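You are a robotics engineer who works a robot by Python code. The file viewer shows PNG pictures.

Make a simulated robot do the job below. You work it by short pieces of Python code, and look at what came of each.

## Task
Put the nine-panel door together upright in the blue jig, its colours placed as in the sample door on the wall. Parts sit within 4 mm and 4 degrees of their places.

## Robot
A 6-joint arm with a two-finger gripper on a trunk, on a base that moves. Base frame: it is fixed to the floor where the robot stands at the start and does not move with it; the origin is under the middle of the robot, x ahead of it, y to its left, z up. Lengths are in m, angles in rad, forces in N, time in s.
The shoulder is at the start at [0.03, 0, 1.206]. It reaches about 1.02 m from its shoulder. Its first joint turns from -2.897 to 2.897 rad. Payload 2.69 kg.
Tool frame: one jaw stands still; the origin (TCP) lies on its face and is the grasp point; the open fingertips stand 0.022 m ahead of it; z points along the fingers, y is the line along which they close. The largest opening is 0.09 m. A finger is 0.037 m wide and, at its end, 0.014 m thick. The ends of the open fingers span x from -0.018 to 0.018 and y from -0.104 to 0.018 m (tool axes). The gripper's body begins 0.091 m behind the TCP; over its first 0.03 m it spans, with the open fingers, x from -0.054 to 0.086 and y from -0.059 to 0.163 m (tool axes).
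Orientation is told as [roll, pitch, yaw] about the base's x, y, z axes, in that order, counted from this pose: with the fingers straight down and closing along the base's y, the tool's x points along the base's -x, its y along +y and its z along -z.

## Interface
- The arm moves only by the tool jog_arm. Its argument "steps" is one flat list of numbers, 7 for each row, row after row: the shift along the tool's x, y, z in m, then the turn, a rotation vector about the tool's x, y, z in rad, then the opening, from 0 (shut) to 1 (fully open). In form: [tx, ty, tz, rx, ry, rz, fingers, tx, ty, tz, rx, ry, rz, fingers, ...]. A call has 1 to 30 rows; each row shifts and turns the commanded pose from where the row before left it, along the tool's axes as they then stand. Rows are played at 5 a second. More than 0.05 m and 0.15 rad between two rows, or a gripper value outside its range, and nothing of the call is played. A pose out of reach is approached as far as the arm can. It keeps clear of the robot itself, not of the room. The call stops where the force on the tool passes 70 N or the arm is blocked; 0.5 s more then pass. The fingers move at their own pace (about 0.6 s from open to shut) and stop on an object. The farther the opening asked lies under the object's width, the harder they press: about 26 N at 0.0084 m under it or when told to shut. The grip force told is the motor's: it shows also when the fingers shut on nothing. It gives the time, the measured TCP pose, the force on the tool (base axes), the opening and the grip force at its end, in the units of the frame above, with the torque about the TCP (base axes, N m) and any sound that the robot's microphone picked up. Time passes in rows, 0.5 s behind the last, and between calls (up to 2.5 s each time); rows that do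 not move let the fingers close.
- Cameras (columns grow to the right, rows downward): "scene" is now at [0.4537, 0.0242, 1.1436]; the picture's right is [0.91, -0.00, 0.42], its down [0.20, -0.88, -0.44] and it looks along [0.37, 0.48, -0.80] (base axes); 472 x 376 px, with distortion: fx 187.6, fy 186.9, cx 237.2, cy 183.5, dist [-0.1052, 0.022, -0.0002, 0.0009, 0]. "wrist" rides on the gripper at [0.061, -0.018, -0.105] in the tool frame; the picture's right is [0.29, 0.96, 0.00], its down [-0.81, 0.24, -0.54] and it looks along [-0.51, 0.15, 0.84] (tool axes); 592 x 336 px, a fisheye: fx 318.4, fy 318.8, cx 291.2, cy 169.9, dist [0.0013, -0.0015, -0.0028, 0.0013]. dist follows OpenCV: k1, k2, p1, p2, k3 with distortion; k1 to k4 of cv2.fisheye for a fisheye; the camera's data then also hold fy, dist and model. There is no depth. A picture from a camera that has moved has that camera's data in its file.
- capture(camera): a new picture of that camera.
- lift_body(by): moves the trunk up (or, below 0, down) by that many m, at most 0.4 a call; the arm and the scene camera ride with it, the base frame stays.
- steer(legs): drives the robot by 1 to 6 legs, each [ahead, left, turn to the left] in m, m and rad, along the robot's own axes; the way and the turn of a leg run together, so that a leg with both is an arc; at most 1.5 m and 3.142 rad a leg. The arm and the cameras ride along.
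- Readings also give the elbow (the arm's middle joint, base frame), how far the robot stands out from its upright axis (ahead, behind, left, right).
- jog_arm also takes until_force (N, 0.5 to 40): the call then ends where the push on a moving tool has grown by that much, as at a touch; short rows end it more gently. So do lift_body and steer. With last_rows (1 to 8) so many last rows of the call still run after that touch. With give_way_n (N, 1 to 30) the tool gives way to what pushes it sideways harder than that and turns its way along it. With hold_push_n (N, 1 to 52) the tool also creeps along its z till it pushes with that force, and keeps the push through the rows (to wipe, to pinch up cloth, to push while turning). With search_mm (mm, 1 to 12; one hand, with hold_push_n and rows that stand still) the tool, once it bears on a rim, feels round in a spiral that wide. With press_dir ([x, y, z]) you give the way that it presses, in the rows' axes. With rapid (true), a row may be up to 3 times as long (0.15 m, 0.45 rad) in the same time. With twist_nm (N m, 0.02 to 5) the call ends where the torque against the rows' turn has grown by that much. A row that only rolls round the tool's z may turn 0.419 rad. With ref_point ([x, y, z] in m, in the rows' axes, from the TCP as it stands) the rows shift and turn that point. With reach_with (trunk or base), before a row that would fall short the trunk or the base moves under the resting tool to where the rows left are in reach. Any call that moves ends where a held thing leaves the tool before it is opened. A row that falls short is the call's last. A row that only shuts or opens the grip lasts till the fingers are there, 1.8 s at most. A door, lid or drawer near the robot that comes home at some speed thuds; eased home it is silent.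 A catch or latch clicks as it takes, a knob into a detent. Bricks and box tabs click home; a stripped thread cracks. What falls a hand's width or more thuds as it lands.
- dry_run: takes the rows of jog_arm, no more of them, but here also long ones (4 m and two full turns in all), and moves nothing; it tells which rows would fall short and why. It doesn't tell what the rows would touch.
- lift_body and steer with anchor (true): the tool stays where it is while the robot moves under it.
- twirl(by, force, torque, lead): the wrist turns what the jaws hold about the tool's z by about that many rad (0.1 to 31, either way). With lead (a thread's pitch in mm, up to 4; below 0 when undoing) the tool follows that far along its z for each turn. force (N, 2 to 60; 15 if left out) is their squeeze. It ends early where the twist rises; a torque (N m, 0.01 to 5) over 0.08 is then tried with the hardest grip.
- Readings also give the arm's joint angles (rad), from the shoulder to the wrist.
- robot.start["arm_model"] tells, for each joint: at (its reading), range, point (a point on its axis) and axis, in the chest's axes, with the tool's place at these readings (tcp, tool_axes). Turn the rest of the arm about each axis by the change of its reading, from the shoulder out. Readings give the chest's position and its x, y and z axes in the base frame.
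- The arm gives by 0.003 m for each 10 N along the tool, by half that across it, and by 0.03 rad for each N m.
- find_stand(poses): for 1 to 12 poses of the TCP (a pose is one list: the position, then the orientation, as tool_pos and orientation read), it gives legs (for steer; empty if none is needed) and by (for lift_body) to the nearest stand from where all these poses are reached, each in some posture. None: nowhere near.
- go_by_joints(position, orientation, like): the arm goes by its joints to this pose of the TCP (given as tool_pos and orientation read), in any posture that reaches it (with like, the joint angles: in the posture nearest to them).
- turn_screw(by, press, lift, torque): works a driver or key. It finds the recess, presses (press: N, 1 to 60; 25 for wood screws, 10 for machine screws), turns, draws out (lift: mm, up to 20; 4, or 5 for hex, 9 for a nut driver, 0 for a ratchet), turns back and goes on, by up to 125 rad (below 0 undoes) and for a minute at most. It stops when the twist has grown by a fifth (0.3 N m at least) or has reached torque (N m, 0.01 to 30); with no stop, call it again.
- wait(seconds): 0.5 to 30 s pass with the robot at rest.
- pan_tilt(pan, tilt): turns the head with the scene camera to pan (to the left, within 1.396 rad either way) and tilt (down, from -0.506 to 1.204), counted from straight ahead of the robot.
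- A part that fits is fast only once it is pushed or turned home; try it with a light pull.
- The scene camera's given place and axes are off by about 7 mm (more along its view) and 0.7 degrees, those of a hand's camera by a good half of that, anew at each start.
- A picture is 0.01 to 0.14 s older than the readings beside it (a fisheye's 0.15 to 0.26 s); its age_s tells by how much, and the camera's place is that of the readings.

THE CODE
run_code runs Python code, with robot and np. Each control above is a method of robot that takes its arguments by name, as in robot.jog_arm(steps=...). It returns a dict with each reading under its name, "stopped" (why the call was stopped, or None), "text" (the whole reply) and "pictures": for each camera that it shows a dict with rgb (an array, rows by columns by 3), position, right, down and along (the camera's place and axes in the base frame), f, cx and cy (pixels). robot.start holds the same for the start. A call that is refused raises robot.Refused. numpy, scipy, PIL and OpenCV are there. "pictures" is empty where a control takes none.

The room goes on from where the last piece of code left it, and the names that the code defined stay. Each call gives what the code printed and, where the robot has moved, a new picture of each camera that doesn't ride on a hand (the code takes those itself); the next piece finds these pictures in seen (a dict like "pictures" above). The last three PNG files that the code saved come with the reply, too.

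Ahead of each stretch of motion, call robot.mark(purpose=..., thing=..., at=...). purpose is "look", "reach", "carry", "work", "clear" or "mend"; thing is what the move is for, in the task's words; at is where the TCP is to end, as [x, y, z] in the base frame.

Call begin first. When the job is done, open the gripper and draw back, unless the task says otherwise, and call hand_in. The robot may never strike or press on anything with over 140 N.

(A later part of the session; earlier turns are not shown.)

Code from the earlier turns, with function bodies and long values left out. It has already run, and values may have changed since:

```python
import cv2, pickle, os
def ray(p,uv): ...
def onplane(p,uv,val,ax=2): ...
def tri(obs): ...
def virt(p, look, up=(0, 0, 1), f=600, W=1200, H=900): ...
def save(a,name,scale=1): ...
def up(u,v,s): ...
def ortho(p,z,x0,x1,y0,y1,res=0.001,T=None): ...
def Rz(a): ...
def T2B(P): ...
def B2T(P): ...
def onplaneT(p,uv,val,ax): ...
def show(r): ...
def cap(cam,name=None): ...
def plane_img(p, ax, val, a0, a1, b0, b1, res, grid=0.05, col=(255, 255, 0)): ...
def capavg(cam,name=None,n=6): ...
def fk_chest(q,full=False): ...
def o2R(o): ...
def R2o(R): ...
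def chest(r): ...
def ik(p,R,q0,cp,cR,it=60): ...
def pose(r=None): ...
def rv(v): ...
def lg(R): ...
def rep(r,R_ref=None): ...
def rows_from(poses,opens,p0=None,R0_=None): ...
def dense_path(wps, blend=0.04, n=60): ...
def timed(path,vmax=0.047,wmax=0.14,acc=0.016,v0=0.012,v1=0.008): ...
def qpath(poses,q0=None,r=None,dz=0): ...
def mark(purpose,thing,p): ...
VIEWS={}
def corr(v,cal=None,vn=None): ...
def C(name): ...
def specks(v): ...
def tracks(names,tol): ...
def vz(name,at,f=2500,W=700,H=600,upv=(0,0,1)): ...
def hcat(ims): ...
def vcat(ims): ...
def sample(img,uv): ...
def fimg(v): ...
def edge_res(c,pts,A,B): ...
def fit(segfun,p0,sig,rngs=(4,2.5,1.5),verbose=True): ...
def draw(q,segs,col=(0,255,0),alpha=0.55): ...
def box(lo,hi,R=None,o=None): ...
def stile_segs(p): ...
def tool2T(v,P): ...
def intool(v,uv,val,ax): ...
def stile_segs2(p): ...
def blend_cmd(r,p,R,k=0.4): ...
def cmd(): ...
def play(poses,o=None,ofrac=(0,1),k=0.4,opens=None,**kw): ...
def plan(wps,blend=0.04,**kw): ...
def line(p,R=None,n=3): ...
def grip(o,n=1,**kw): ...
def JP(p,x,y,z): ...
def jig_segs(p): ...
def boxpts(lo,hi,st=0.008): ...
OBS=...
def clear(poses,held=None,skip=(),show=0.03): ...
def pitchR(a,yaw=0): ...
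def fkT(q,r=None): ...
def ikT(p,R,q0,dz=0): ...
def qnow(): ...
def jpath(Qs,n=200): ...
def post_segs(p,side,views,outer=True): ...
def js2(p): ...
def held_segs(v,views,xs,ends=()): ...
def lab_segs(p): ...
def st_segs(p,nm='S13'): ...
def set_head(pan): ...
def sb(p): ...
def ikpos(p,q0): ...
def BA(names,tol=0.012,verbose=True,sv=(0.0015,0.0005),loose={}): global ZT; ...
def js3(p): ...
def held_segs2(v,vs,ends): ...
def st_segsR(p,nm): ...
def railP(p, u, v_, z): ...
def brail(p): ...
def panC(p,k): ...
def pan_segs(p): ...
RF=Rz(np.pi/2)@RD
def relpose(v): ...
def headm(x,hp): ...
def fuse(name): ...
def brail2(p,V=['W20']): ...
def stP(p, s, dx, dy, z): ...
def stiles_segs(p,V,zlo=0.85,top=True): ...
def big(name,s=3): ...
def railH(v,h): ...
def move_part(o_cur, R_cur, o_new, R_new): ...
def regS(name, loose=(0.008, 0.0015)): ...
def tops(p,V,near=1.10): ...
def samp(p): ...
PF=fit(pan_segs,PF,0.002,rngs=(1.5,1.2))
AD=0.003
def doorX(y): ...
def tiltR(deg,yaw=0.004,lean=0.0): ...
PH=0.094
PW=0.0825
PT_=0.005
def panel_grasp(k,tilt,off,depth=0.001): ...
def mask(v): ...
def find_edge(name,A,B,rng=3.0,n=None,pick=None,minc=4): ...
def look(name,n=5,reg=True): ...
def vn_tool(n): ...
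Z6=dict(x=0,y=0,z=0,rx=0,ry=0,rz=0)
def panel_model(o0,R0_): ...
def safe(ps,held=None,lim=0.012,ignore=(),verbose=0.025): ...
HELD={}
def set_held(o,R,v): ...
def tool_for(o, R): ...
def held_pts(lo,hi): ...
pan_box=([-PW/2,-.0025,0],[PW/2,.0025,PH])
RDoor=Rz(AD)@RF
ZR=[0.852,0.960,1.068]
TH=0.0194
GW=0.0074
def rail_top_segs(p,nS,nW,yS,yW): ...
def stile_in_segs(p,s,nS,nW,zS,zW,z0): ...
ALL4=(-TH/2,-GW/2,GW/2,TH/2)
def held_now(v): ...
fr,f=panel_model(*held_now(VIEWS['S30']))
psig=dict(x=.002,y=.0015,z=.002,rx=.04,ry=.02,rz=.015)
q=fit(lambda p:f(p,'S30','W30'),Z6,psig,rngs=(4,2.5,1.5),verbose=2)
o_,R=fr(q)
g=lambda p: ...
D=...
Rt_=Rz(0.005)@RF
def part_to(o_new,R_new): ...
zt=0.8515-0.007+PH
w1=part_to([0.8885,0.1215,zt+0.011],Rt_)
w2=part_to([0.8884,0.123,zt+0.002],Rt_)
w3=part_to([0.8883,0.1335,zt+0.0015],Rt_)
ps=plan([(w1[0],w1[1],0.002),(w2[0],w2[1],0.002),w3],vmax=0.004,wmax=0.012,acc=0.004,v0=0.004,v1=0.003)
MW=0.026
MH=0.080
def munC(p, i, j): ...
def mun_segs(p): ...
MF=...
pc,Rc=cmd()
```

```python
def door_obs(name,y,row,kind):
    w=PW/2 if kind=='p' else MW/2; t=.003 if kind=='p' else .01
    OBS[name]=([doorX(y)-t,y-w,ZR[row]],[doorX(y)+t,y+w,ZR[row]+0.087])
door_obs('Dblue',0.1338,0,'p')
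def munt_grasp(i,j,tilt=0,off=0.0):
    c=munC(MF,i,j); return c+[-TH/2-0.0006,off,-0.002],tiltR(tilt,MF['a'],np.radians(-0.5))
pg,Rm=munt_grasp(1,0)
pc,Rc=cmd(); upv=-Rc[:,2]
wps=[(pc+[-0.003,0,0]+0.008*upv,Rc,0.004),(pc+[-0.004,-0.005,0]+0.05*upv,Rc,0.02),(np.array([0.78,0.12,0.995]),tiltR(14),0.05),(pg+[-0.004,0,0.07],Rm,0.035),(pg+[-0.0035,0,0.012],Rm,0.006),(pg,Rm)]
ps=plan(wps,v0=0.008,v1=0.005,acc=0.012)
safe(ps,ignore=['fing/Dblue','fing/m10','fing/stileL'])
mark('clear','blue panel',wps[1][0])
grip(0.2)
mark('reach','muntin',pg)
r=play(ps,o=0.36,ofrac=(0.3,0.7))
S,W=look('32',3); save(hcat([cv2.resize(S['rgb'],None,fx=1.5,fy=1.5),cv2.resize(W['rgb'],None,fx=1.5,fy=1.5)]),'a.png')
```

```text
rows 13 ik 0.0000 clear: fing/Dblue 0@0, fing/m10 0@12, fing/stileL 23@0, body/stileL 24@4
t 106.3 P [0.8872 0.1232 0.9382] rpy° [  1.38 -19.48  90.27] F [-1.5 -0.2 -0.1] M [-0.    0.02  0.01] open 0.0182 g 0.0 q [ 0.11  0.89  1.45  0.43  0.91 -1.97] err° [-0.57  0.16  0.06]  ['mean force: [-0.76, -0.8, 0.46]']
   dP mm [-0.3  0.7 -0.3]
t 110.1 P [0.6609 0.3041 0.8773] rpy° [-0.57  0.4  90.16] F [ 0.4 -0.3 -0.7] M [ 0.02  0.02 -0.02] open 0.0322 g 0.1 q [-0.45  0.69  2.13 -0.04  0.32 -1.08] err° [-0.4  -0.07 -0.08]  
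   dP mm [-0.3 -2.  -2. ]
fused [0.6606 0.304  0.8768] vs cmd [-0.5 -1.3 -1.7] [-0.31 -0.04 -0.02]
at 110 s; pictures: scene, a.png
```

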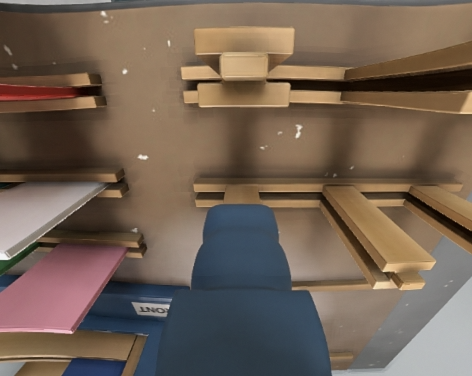

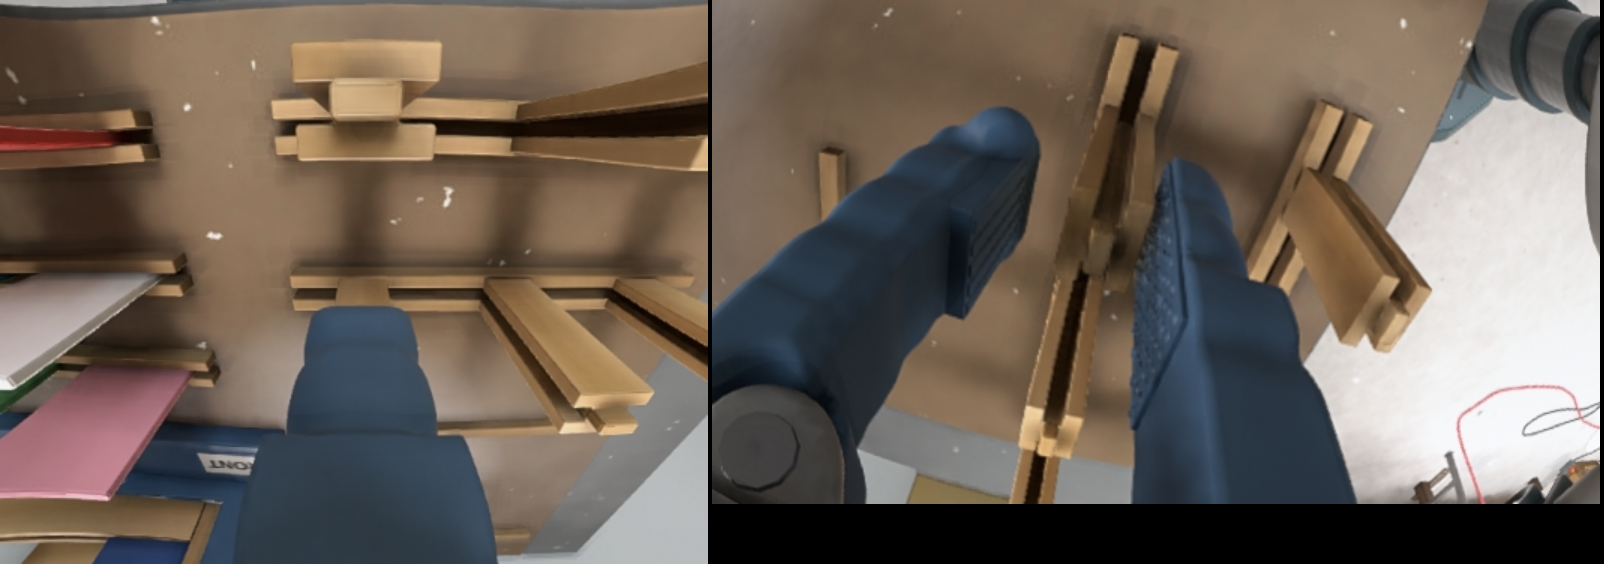

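```python
r=play([cmd()]*2,opens=[0.22,0.0],k=0)
S,W=look('33',3)
set_held(munC(MF,1,0),Rz(MF['a'])@RF,S); HELD['o'][1]=-TH/2+0.0005; print(HELD['o'])
mun_box=([-MW/2,-TH/2,-.007],[MW/2,TH/2,MH+.007])
del OBS['m10']
pc,Rc=cmd()
hp,hR=tool_for(np.array([doorX(0.072),0.072,ZR[0]+0.017+MH]),RDoor)
ps=plan([(pc+[0,0,0.125],Rc,0.03),(np.array([0.77,hp[1]+0.01,1.015]),hR,0.06),(hp+[-0.025,0,0.02],hR,0.02),(hp,hR)],v0=0.008)
safe(ps,held_pts(*mun_box),lim=0.006,ignore=['held/table'])
assert 0.017<r['opening']<0.022
mark('carry','muntin',tool_for(np.array([doorX(0.086),0.086,ZR[0]+MH]),RDoor)[0])
r=play(ps)
S,W=look('34',5); save(S,'a.png',3); save(W,'b.png',2)
```

```text
t 111.0 P [0.6613 0.304  0.8772] rpy° [-0.46  0.4  90.16] F [0.2 0.5 0.3] M [-0.02 -0.    0.03] open 0.0189 g 26.1 q [-0.45  0.69  2.13 -0.04  0.32 -1.09] err° [-0.24  0.07 -0.05]  ['mean force: [0.08, 0.12, 0.4]']
   dP mm [ 0.2 -1.3 -1.3]
fused [0.6612 0.3044 0.8773] vs cmd [ 0.2 -0.9 -1.2] [-0.29  0.07 -0.04]
[-0.0016 -0.0092 -0.0039]
rows 13 ik 0.0000 clear: fing/Dblue 7@12, held/Dblue 8@11, held/rail0 10@12, held/table 11@0
t 114.8 P [0.8789 0.0701 0.944 ] rpy° [-0.4   0.34 90.16] F [-0.5 -0.4 -0.1] M [0.   0.01 0.02] open 0.0189 g 25.9 q [ 0.06  0.82  1.52 -0.01  0.78 -1.63] err° [0.1  0.06 0.06]  
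   dP mm [-0.4 -0.2 -1.1]
fused [0.8789 0.0696 0.9438] vs cmd [-0.3 -0.7 -0.9] [0.02 0.06 0.08]
at 115 s; pictures: scene, a.png, b.png
```

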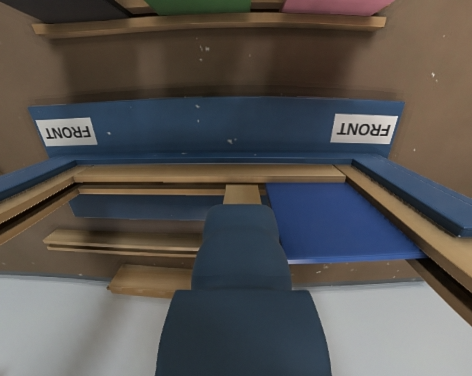

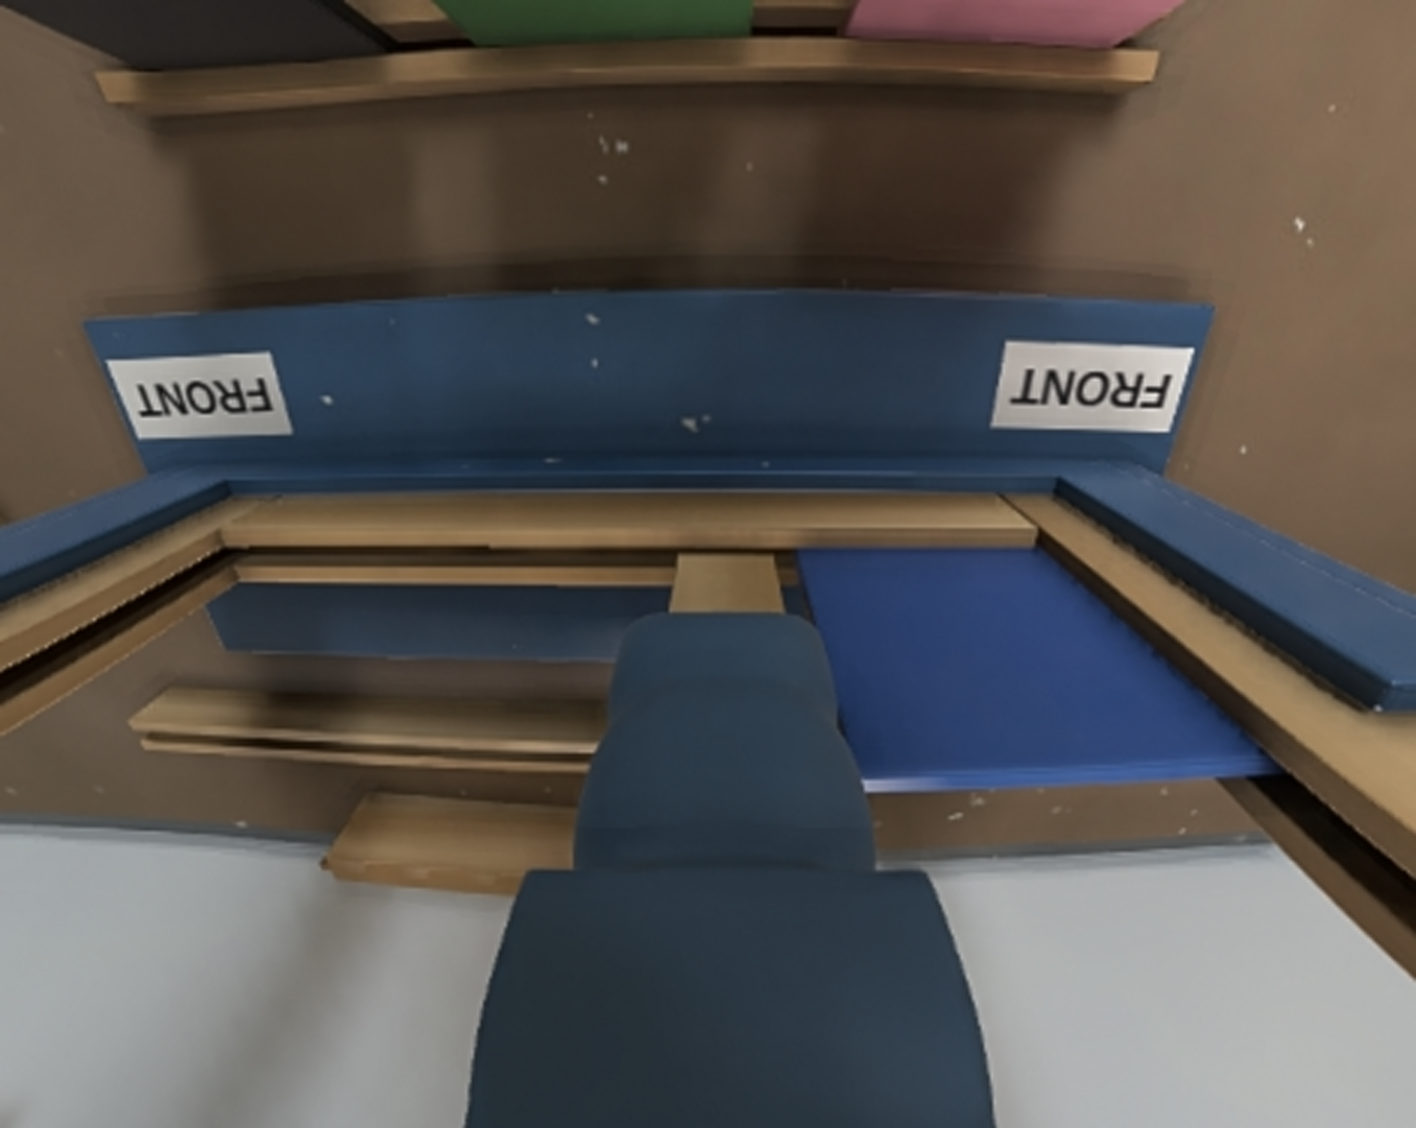

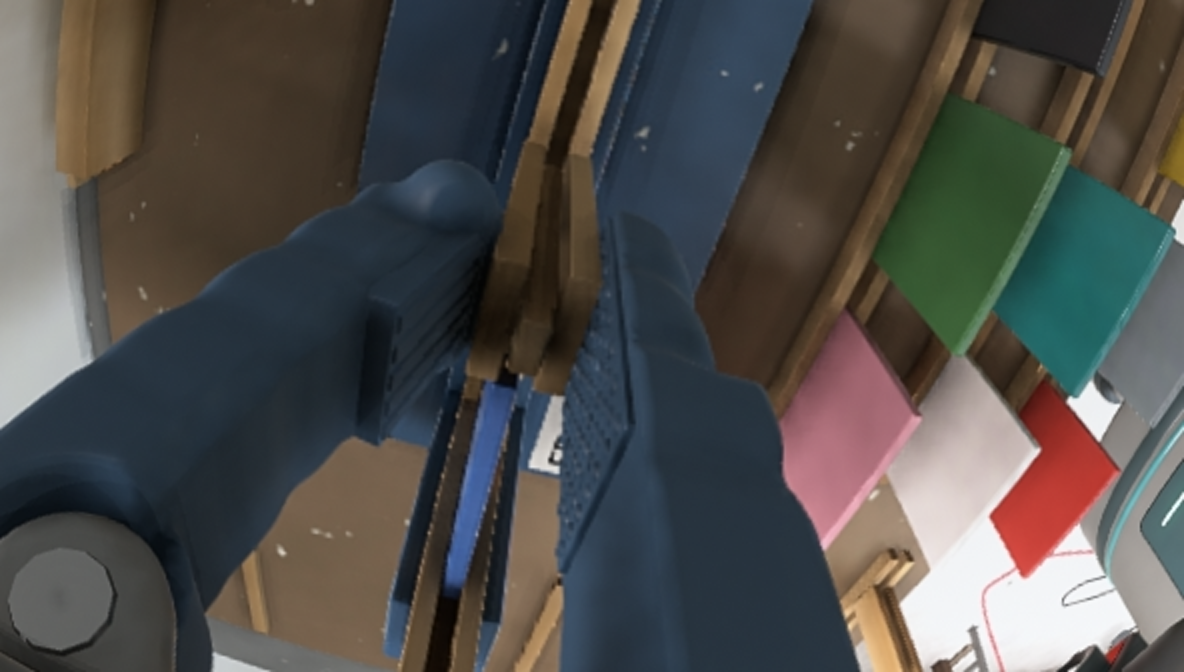

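```python
def munt_model(o0,R0_):
    def fr(p): return o0+R0_@np.array([p['x'],p['y'],p['z']]), R0_@rv([p['rx'],p['ry'],p['rz']])
    def f(p,nS,nW):
        o_,R=fr(p); P=lambda x,y,z:o_+R@np.array([x,y,z]); w=MW/2; t=TH/2; g=GW/2; o=[]
        o.append((P(-w+.002,t,MH),P(w-.002,t,MH),[nS]))
        for s in(-1,1): o.append((P(s*w,t,.048),P(s*w,t,MH-.002),[nS]))
        o.append((P(w,t,.025),P(w,t,MH-.004),[nW])); o.append((P(w,-t,.025),P(w,-t,MH-.004),[nW]))
        o.append((P(w,g,.004),P(w,g,MH-.01),[nW])); o.append((P(w,-g,.004),P(w,-g,MH-.01),[nW]))
        o.append((P(-w,g+.001,0),P(-w,t-.001,0),[nW])); o.append((P(-w,-g-.001,0),P(-w,-t+.001,0),[nW]))
        o.append((P(-w+.001,g,0),P(-w+.006,g,0),[nW])); o.append((P(-w+.001,-g,0),P(-w+.006,-g,0),[nW]))
        return o
    return fr,f
regS('S34',(0.001,0.0005))
fr,f=munt_model(*held_now(VIEWS['S34']))
msig=dict(x=.002,y=.0015,z=.0015,rx=.05,ry=.015,rz=.015)
q=fit(lambda p:f(p,'S34','W34'),Z6,msig,rngs=(4,2.5,1.5),verbose=2)
o_,R=fr(q); print('muntin top',o_,'tenon',o_+R@[0,0,MH+.007],'rot°',np.degrees(lg(R@RF.T)))
g=lambda p:rail_top_segs(dict(p,yc=0.075),'S34','W34',[(-.08,-.02),(-.02,.045)],[(0.0,0.045,'all')])
D=fit(g,dict(xr=0.8888,ar=0.004,zr=0.8515),dict(xr=.002,ar=.003,zr=.001),rngs=(2,1.5),verbose=2)
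frp,fp=panel_model(np.array([0.8883,0.134,0.8515-.007+PH]),RDoor)
def placed_segs(frp,s,nS,nW,wrange=(-.03,.03)):
    def gg(p):
        o1,R1=frp(p); P=lambda x,y,z:o1+R1@np.array([x,y,z]); t=PT_/2; w=PW/2
        o=[(P(s*w,t,.02),P(s*w,t,.084),[nS]),(P(-.025,-t,0),P(.025,-t,0),[nS]),(P(-.03,t,.0865),P(.03,t,.0865),[])]
        o+=[(P(wrange[0],t,0),P(wrange[1],t,0),[nW]),(P(wrange[0],-t,0),P(wrange[1],-t,0),[nW])]
        return o
    return gg
gp=placed_segs(frp,1,'S34','W34')
qp=fit(gp,Z6,dict(x=.002,y=.002,z=.001,rx=.015,ry=.003,rz=.02),rngs=(4,2.5,1.5),verbose=2)
o1,R1=frp(qp); print('panel free corner top',o1+R1@[PW/2,0,0],'bottom',o1+R1@[PW/2,0,PH],'stile corner',o1+R1@[-PW/2,0,0])
save(hcat([draw(big('S34',3),f(q,'S34','W34')+g(D)+gp(qp))['rgb'][400:1000,400:1400],draw(big('W34',3),f(q,'S34','W34')+g(D)+gp(qp))['rgb'][0:1008,600:1100]]),'a.png')
```

```text
reg S34 12 [0.1 0.5 0. ] [ 1.3 -1.9  0.6]
x=-0.0000(0.5)  y=0.0006(0.1)  z=0.0012(0.6)  rx=0.0216(3.1)  ry=0.0078(8.9)  rz=0.0059(6.1)
0S34:-0.3/2 | 1S34:-0.2/1 | 2S34:0.5/1 | 3W34:0.2/2 | 4W34:-1.1/2 | 5W34:-0.1/5 | 6W34:0.3/5 | 7W34:-0.1/1 | 8W34:-0.2/1 | 9W34:-0.6/1 | 10W34:0.2/1
muntin top [0.8874 0.0713 0.9465] tenon [0.8892 0.0707 0.8595] rot° [-0.3813 -1.1599 -0.0645]
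xr=0.8886(0.1)  ar=0.0036(1.7)  zr=0.8527(0.2)
1S34:0.4/7 | 2W34:-0.4/5 | 3S34:-0.1/5 | 4S34:0.1/6 | 5W34:0.8/4 | 6S34:0.1/5 | 7S34:-0.3/6 | 8W34:-0.6/4 | 9S34:-0.0/5 | 10S34:0.1/6 | 11W34:0.4/4
x=0.0004(0.5)  y=0.0007(0.1)  z=-0.0001(0.2)  rx=-0.0003(14.8)  ry=0.0003(2.9)  rz=-0.0042(4.8)
0S34:-0.0/1 | 1S34:0.0/8 | 3W34:0.2/7 | 4W34:-1.3/2
panel free corner top [0.8879 0.0923 0.9387] bottom [0.8879 0.0923 0.8447] stile corner [0.8873 0.1748 0.9386]
at 115 s; pictures: a.png
```

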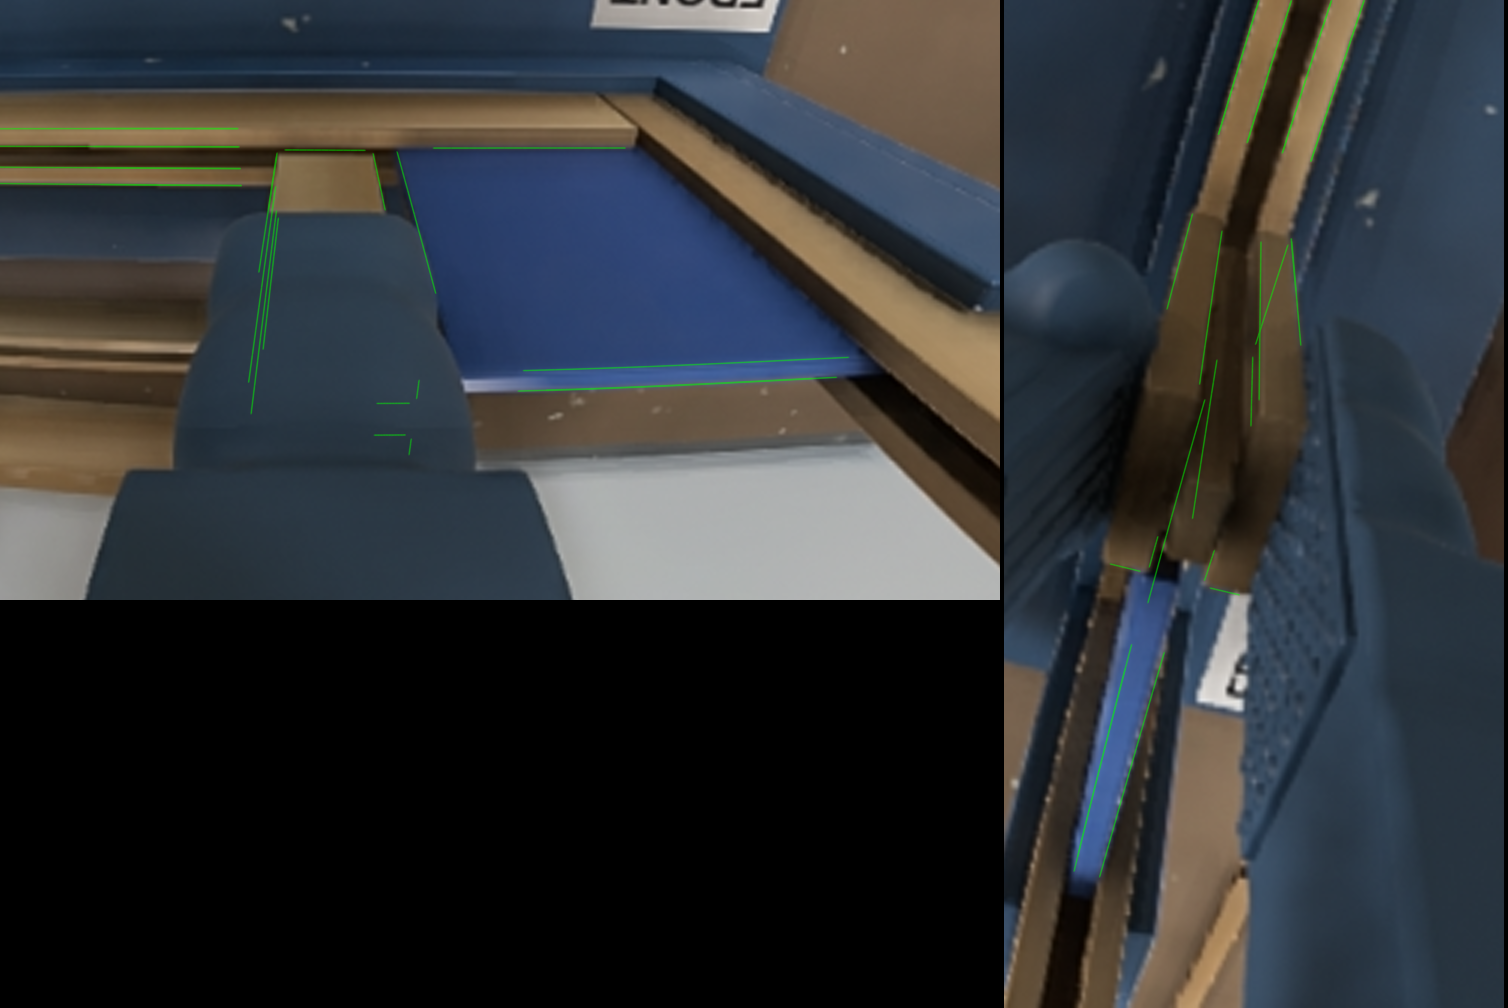

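```python
Rt_=Rz(0.004)@RF
zt=0.852+MH
w1=part_to([0.8885,0.0735,zt+0.011],Rt_); w2=part_to([0.8885,0.075,zt+0.002],Rt_); w3=part_to([0.8882,0.0858,zt+0.0015],Rt_); w4=part_to([0.8883,0.0858,zt-0.002],Rt_)
ps=plan([(w1[0],w1[1],0.002),(w2[0],w2[1],0.002),w3],vmax=0.004,wmax=0.012,acc=0.004,v0=0.004,v1=0.003)
ps+=[(w3[0]+(w4[0]-w3[0])*t,w3[1]) for t in (1/3,2/3,1)]; print(len(ps))
r=play(ps,until_force=2.5)
S,W=look('35',5); save(hcat([big('S35',3)['rgb'][400:1000,300:1300],big('W35',2)['rgb'][0:672,350:750]]),'a.png')
def part_now(vref,v):  # carry the fitted part pose along with the hand
    dR=v['tR']@vref['tR'].T; return v['tp']+dR@(o_-vref['tp']),dR@R
print(part_now(VIEWS['S34'],S)[0])
```

```text
10
t 117.3 P [0.8793 0.0849 0.9283] rpy° [ 0.74  0.34 90.22] F [-0.4 -0.7  1.6] M [ 0.01  0.04 -0.02] open 0.0189 g 26.1 q [ 0.04  0.86  1.5  -0.01  0.79 -1.6 ] err° [-0.32  0.02 -0.21]  
   dP mm [-0.7  0.2 -0. ]
fused [0.8796 0.085  0.9281] vs cmd [-0.2  0.2 -0.2] [-0.25 -0.01 -0.18]
[0.8882 0.0867 0.9307]
at 117 s; pictures: scene, a.png
```

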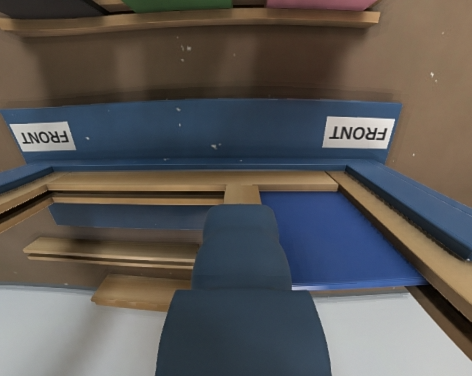

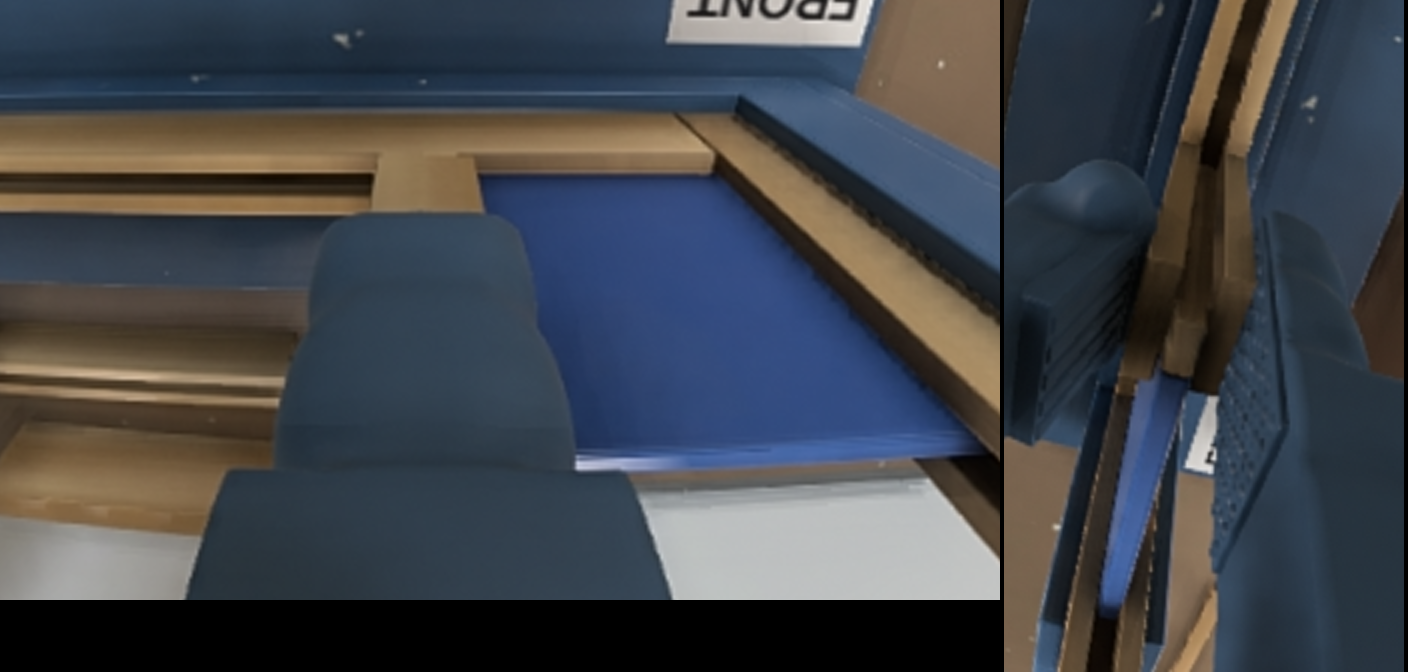

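```python
door_obs('Dm0L',0.0865,0,'m')
PF['x']=0.6634; PF['a']=0.006; PF['y']=0.0358; PF['py']=0.1098; PF['z']=0.8825
def panel_grasp(k,tilt,off,depth=0.001):
    c=panC(PF,k); return c+[-PT_/2-0.0002-off*PF['a'],off,-depth],tiltR(tilt,PF['a'])
pg,Rp=panel_grasp('green',-29,0.015,0.0)
pc,Rc=cmd()
wps=[(pc+[-0.003,0,0.008],Rc,0.004),(pc+[-0.004,-0.004,0.05],Rc,0.02),(np.array([0.79,0.06,0.985]),tiltR(-14),0.04),(pg+[-0.004,0,0.06],Rp,0.03),(pg+[-0.0035,0,0.012],Rp,0.006),(pg,Rp)]
ps=plan(wps,v0=0.008,v1=0.005,acc=0.012)
safe(ps,ignore=['fing/Dblue','fing/Dm0L','fing/green'])
mark('clear','muntin',wps[1][0])
grip(0.34)
mark('reach','green panel',pg)
r=play(ps,o=0.18,ofrac=(0.35,0.7))
S,W=look('36',3); save(hcat([cv2.resize(S['rgb'],None,fx=1.5,fy=1.5),cv2.resize(W['rgb'],None,fx=1.5,fy=1.5)]),'a.png')
```

```text
rows 9 ik 0.0000 clear: fing/Dm0L 0@0, fing/green 0@8, fing/Dblue 7@0, wrist/stileL 11@3, head/white 19@8, head/red 19@8, body/stileL 23@3
Traceback (most recent call last):
  File "code67", line 10, in <module>
    safe(ps,ignore=['fing/Dblue','fing/Dm0L','fing/green'])
    ~~~~^^^^^^^^^^^^^^^^^^^^^^^^^^^^^^^^^^^^^^^^^^^^^^^^^^^
  File "code58", line 41, in safe
    assert not bad and E.max()<0.002,('unsafe',bad,E.max())
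           ^^^^^^^^^^^^^^^^^^^^^^^^^
AssertionError: ('unsafe', [('wrist', 'stileL')], np.float64(5.464716777777066e-06))
at 117 s; pictures: none, as the robot has not moved
```

```python
wps=[(pc+[-0.003,0,0.008],Rc,0.004),(pc+[-0.004,-0.004,0.05],Rc,0.02),(np.array([0.785,0.05,0.98]),tiltR(-7),0.04),(pg+[-0.004,0,0.055],Rp,0.025),(pg+[-0.0035,0,0.012],Rp,0.006),(pg,Rp)]
ps=plan(wps,v0=0.008,v1=0.005,acc=0.012)
safe(ps,ignore=['fing/Dblue','fing/Dm0L','fing/green'])
mark('clear','muntin',wps[1][0])
grip(0.34)
mark('reach','green panel',pg)
r=play(ps,o=0.18,ofrac=(0.35,0.7))
S,W=look('36',3); save(hcat([cv2.resize(S['rgb'],None,fx=1.5,fy=1.5),cv2.resize(W['rgb'],None,fx=1.5,fy=1.5)]),'a.png')
```

```text
rows 10 ik 0.0000 clear: fing/Dm0L 0@0, fing/green 0@9, fing/Dblue 7@0, head/white 19@9, head/red 19@9
t 117.8 P [0.8787 0.0843 0.9271] rpy° [ 0.86  0.34 90.27] F [-0.2  0.5  0.4] M [0.01 0.01 0.02] open 0.031 g 0.1 q [ 0.04  0.86  1.5  -0.01  0.79 -1.61] err° [-0.19  0.13 -0.07]  ['mean force: [-0.35, -0.32, 0.11]']
   dP mm [-1.1 -0.5 -1.2]
t 120.8 P [0.7346 0.0507 0.8815] rpy° [-0.06 29.11 90.22] F [ 0.3 -0.4 -0.6] M [-0.02 -0.01  0.01] open 0.0155 g 0.0 q [-0.12  0.78  2.01 -0.95  0.63 -0.6 ] err° [-0.11 -0.05 -0.1 ]  
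   dP mm [-0.4 -0.6 -1. ]
fused [0.735  0.0502 0.8813] vs cmd [ 0.1 -0.8 -0.8] [ 0.05 -0.12 -0.06]
at 121 s; pictures: scene, a.png
```

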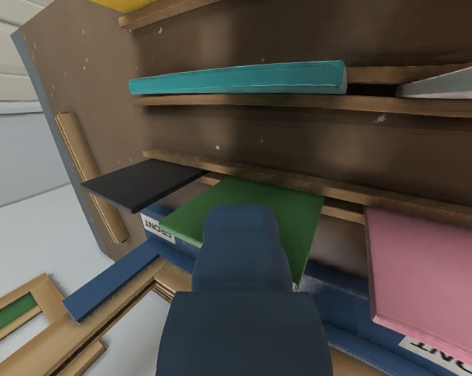

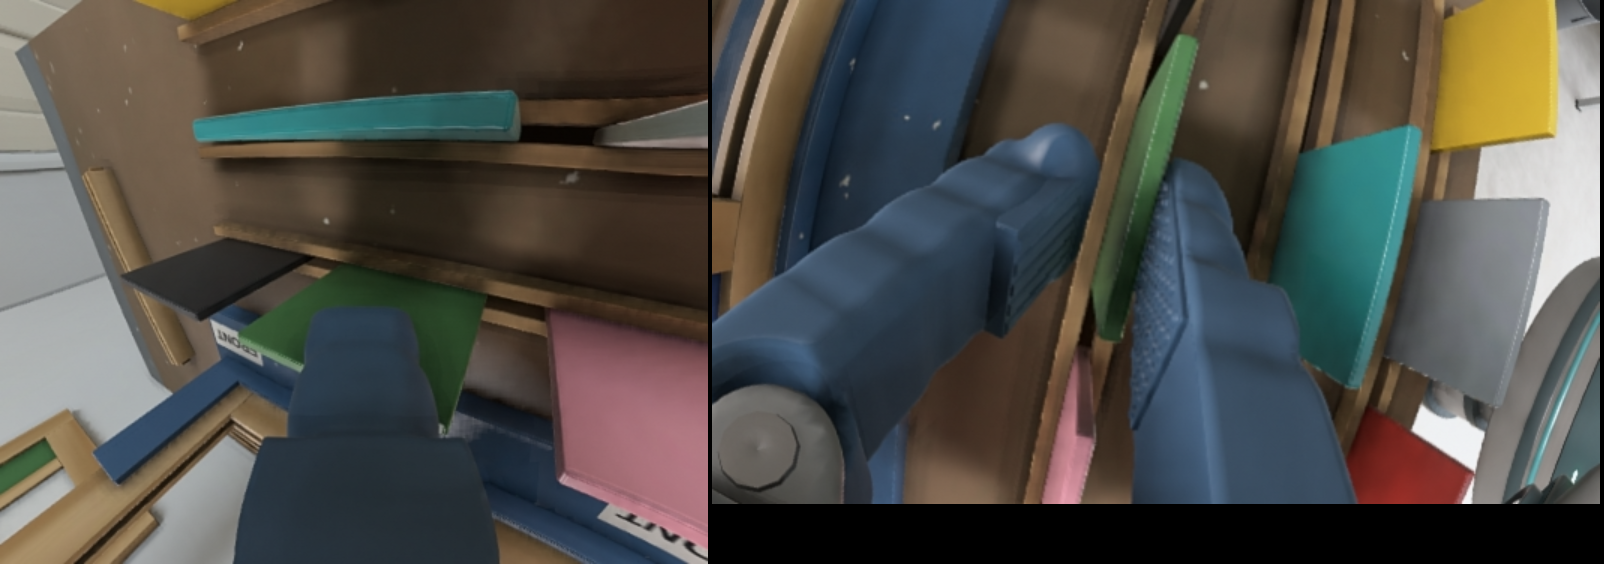

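```python
def grip_panel(k,nm):
    r=play([cmd()]*2,opens=[0.1,0.0],k=0)
    S,W=look(nm,2)
    set_held(panC(PF,k),Rz(PF['a'])@RF,S); HELD['o'][1]=-0.0019
    HELD['R']=HELD['R']@rv([0.014,0,0]); print(HELD['o'])
    assert 0.004<r['opening']<0.009
    del OBS[k]
grip_panel('green','37')
pc,Rc=cmd()
hp,hR=tool_for(np.array([doorX(-0.045),-0.045,ZR[0]+0.010+PH]),RDoor)
ps=plan([(pc+[0,0,0.075],Rc,0.025),(np.array([0.80,hp[1]+0.005,0.985]),hR,0.04),(hp+[-0.02,0,0.012],hR,0.015),(hp,hR)],v0=0.008)
safe(ps,held_pts(*pan_box),lim=0.007,ignore=['held/table'])
mark('carry','green panel',tool_for(np.array([doorX(-0.0597),-0.0597,ZR[0]-0.007+PH]),RDoor)[0])
r=play(ps)
S,W=look('38',5); save(S,'a.png',3); save(W,'b.png',2)
```

```text
t 122.0 P [0.736  0.0498 0.8824] rpy° [-0.06 28.99 90.22] F [ 1.4 -0.1 -0.9] M [-0.01 -0.03  0.05] open 0.0062 g 25.0 q [-0.12  0.78  2.01 -0.95  0.64 -0.6 ] err° [ 0.05 -0.03 -0.06]  ['mean force: [0.12, -0.1, -0.28]']
   dP mm [ 1.1 -1.2  0.3]
fused [0.7357 0.0502 0.8821] vs cmd [ 0.9 -0.8  0. ] [ 0.05 -0.02 -0.04]
[ 0.0124 -0.0019  0.0064]
rows 8 ik 0.0000 clear: held/table 4@0, held/stileR 8@7, wrist/stileL 10@5, held/rail0 10@7, held/black 14@3, head/red 23@0, head/white 23@0, held/postR 25@7
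t 124.1 P [ 0.8866 -0.032   0.9555] rpy° [ 1.15 28.99 90.44] F [ 0.   0.3 -0.9] M [0.04 0.   0.03] open 0.0062 g 25.6 q [ 0.04  0.87  1.48 -0.67  0.9  -1.16] err° [-0.    0.24 -0.21]  
   dP mm [-0.3 -0.9 -0.1]
fused [ 0.8865 -0.0326  0.9555] vs cmd [-0.3 -1.2 -0.1] [-0.04  0.13 -0.08]
at 124 s; pictures: scene, a.png, b.png
```

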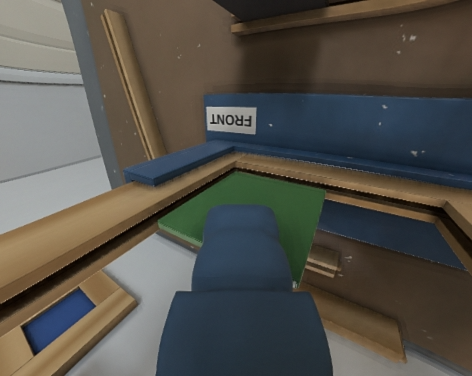

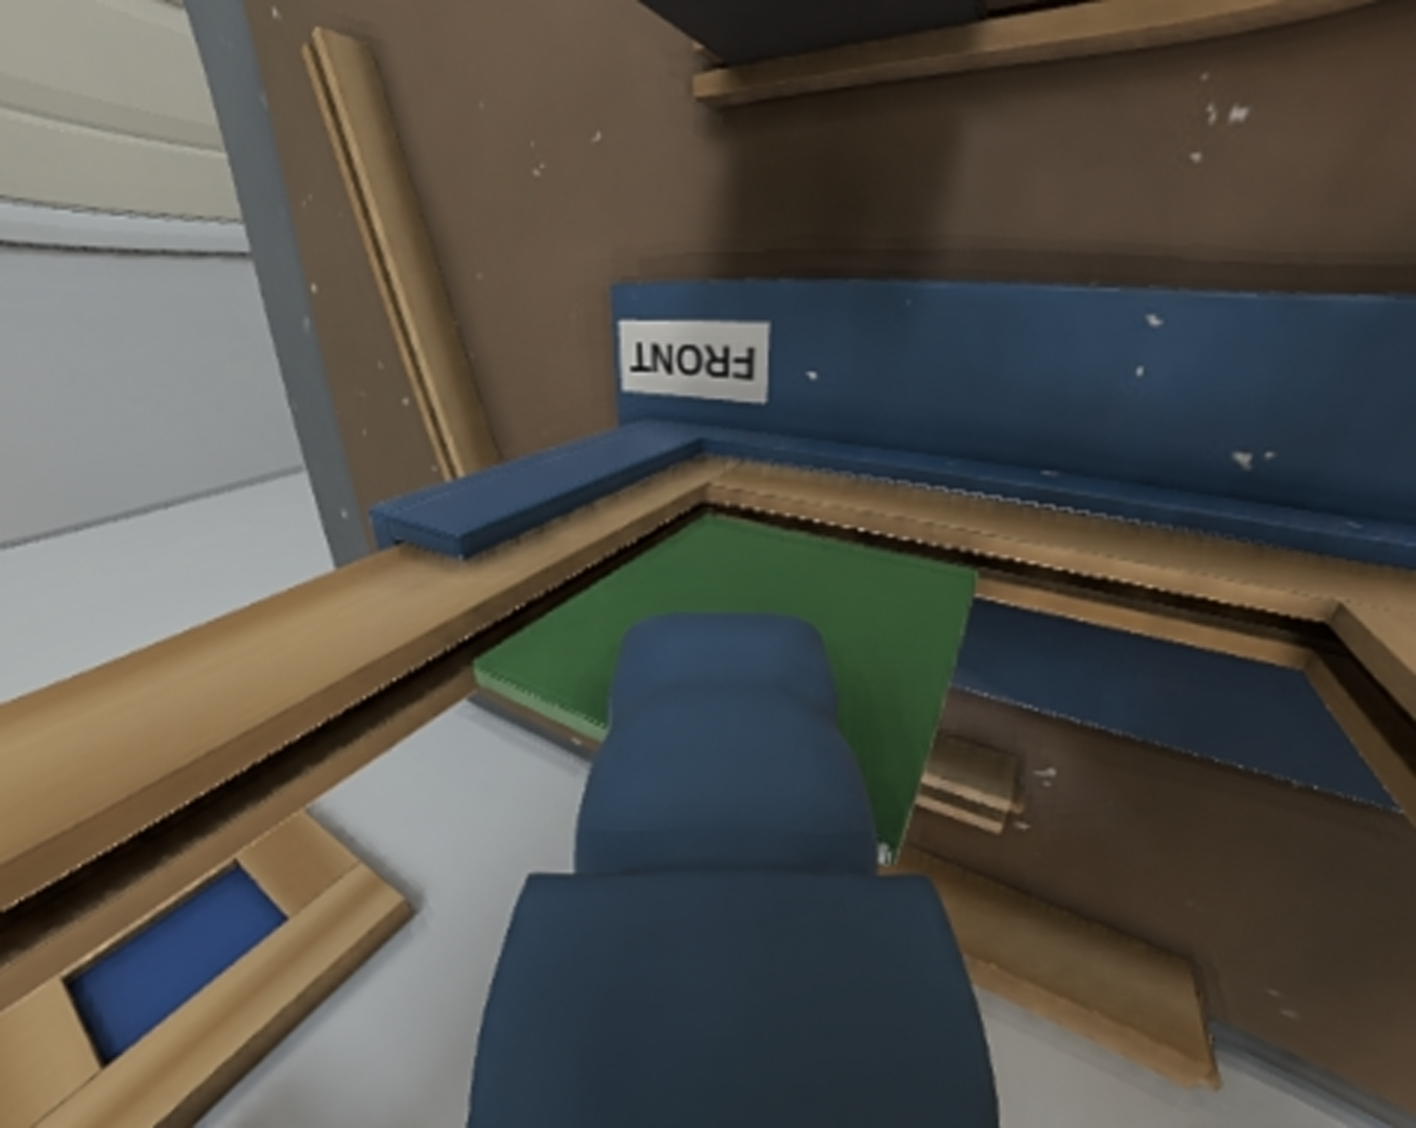

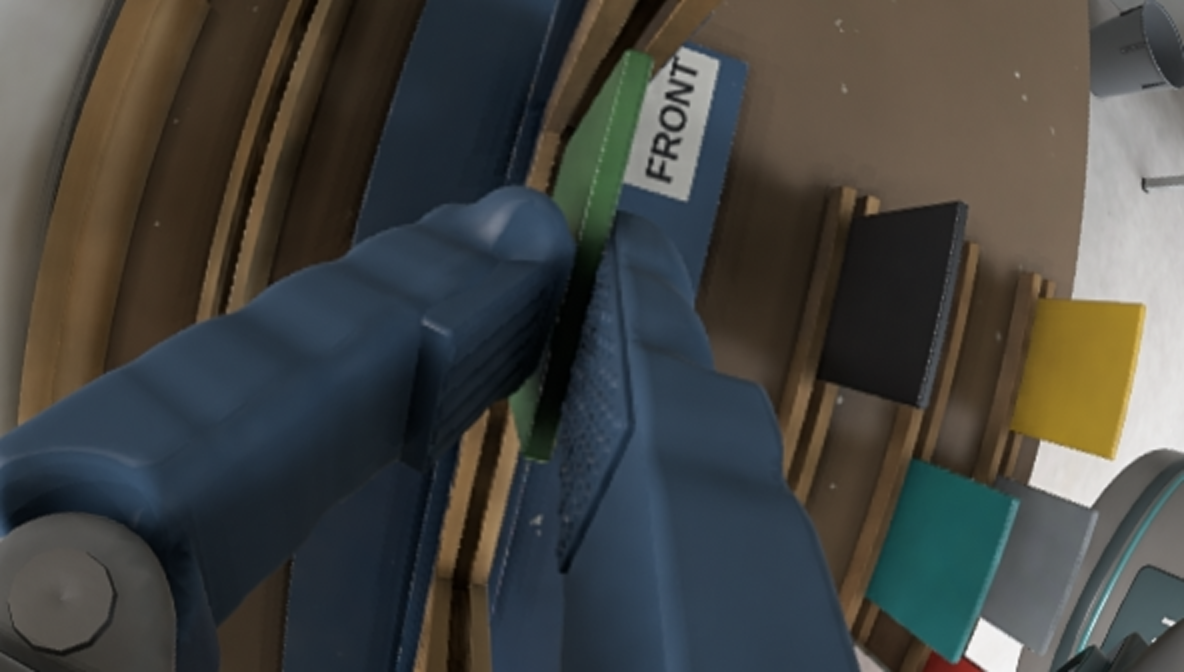

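```python
def fit_outer(nm,side,row,xr0=None,show=True):
    global o_,R
    nS,nW='S'+nm,'W'+nm
    regS(nS,(0.001,0.0005))
    fr,f=panel_model(*held_now(VIEWS[nS]))
    q=fit(lambda p:f(p,nS,nW),Z6,psig,rngs=(4,2.5,1.5),verbose=2)
    o_,R=fr(q); print('panel top',o_,'bottom',o_+R@[0,0,PH],'rot°',np.degrees(lg(R@RF.T)))
    z=ZR[row]; ztop=1.19
    if side>0:
        g=lambda p:rail_top_segs(dict(p,yc=0.12),nS,nW,[(-.03,.02),(.02,.07)],[(0.07,0.125,'back')])+stile_in_segs(p,1,nS,nW,[(z+.008,z+.098,ALL4[:2]),(min(z+.113,ztop-.012),min(z+.168,ztop),ALL4)],[(min(z+.108,ztop-.012),min(z+.188,ztop),ALL4)],z+.095)
        p0=dict(xr=doorX(.12),ar=AD,zr=z,xs=doorX(.168),ys=0.1683,lx=0,ly=0)
    else:
        g=lambda p:rail_top_segs(dict(p,yc=-0.05),nS,nW,[(.0,.065)],[(0.025,0.068,'all'),(-0.092,-0.07,'back')])+stile_in_segs(p,-1,nS,nW,[(z+.008,z+.098,ALL4[:2]),(min(z+.113,ztop-.012),min(z+.168,ztop),ALL4)],[(z+.01,z+.09,ALL4[2:])],z+.095)
        p0=dict(xr=doorX(-.05),ar=AD,zr=z,xs=doorX(-.095),ys=-0.0945,lx=0,ly=0)
    D=fit(g,p0,dict(xr=.002,ar=.003,zr=.002,xs=.002,ys=.002,lx=.003,ly=.003),rngs=(2.5,1.5),verbose=2)
    if show: save(hcat([draw(big(nS,3),f(q,nS,nW)+g(D))['rgb'][350:1050,200:1300],draw(big(nW,3),f(q,nS,nW)+g(D))['rgb'][0:1008,600:1100]]),'a.png')
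    return D
D=fit_outer('38',-1,0)
```

```text
reg S38 12 [ 0.7 -0.3 -0.1] [ 0.8 -1.5 -0.2]
x=-0.0002(0.2)  y=0.0007(0.1)  z=0.0008(0.2)  rx=0.0103(1.6)  ry=0.0039(3.8)  rz=-0.0079(2.1)
0W38:0.1/4 | 2S38:0.0/1 | 3S38:0.5/8 | 4S38:-0.2/8 | 5W38:0.0/1 | 7W38:0.8/4 | 8S38:0.3/8 | 9W38:0.1/1
panel top [ 0.8877 -0.0463  0.9551] bottom [ 0.8883 -0.0467  0.8611] rot° [-0.2671 -0.3636  0.4651]
xr=0.8893(0.1)  ar=0.0032(1.4)  zr=0.8509(0.2)  xs=0.8892(0.1)  ys=-0.0950(0.2)  lx=-0.0006(1.6)  ly=-0.0004(2.3)
0S38:0.1/9 | 1W38:-0.3/5 | 2S38:-0.0/9 | 3W38:0.5/5 | 4S38:-0.2/9 | 5W38:-0.3/5 | 6W38:-0.0/1 | 7S38:0.1/9 | 8W38:0.5/2 | 10S38:0.1/8 | 11S38:-0.3/8 | 12S38:-0.0/11 | 13S38:-0.3/12 | 14S38:0.5/12 | 15S38:0.2/11 | 16W38:-0.3/4 | 17W38:0.3/4
at 124 s; pictures: a.png
```

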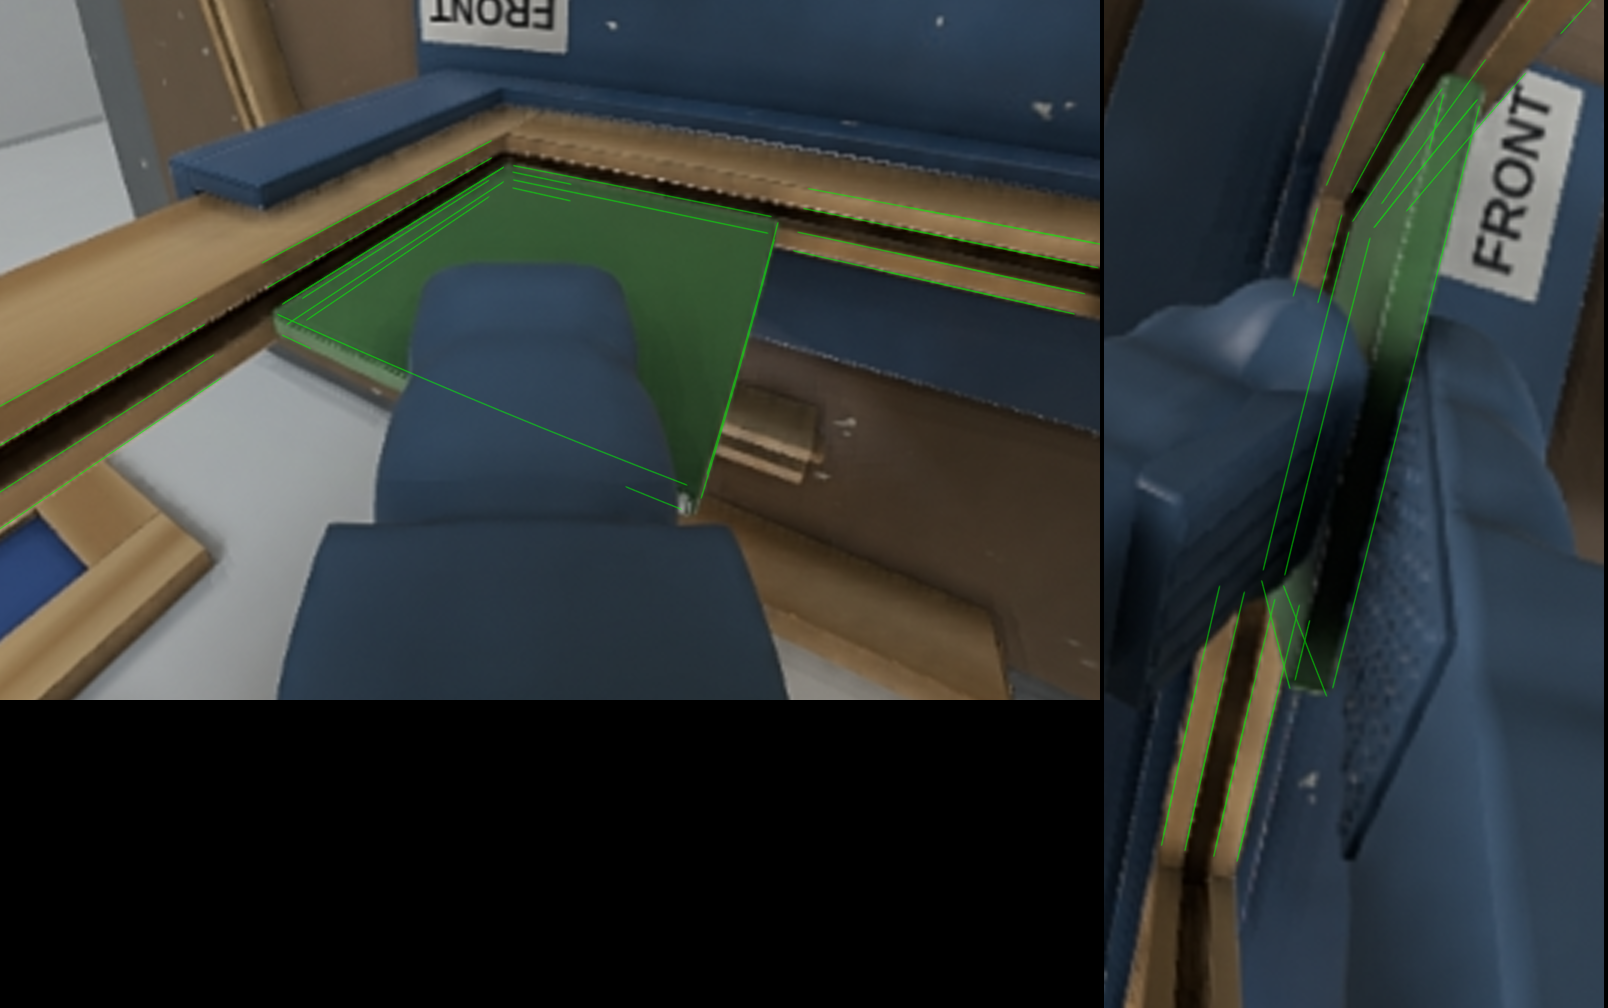

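```python
def seat_side(x,y0,y1,zt,yaw,nm,xend=None,press=0.002):
    Rt_=Rz(yaw)@RF; s=np.sign(y1-y0); xend=x if xend is None else xend
    w1=part_to([x,y0+s*0.0015,zt+0.011],Rt_); w2=part_to([x,y0+s*0.003,zt+0.002],Rt_); w3=part_to([xend,y1,zt+0.0015],Rt_); w4=part_to([xend,y1,zt-press],Rt_)
    ps=plan([(w1[0],w1[1],0.002),(w2[0],w2[1],0.002),w3],vmax=0.004,wmax=0.012,acc=0.004,v0=0.004,v1=0.003)
    ps+=[(w3[0]+(w4[0]-w3[0])*t,w3[1]) for t in (1/3,2/3,1)]; print('rows',len(ps))
    r=play(ps,until_force=2.5)
    S,W=look(nm,5); save(hcat([big('S'+nm,3)['rgb'][350:1050,200:1300],big('W'+nm,2)['rgb'][0:672,350:750]]),'a.png')
    return S
S=seat_side(0.8892,o_[1],-0.0600,D['zr']-0.007+PH,0.002,'39')
print(part_now(VIEWS['S38'],S)[0])
```

```text
rows 10
t 126.1 P [ 0.8892 -0.0398  0.9391] rpy° [ 1.2  28.76 90.44] F [-1.3  1.  -0.4] M [-0.02  0.06  0.01] open 0.0062 g 25.0 q [ 0.06  0.91  1.46 -0.67  0.89 -1.16] err° [-0.04 -0.17  0.2 ] stopped in row 8: the force on the tool changed by as much as was asked; the commanded pose now lies on the row's line, as far along as the tool got ["stopped in row 8: the force on the tool changed by as much as was asked; the commanded pose now lies on the row's line, as far along as the tool got"]
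   dP mm [0.8 5.3 2.6]
fused [ 0.8889 -0.04    0.9394] vs cmd [-0.3 -0.3  0.3] [-0.01  0.09 -0.04]
[ 0.89   -0.0538  0.9389]
at 126 s; pictures: scene, a.png
```

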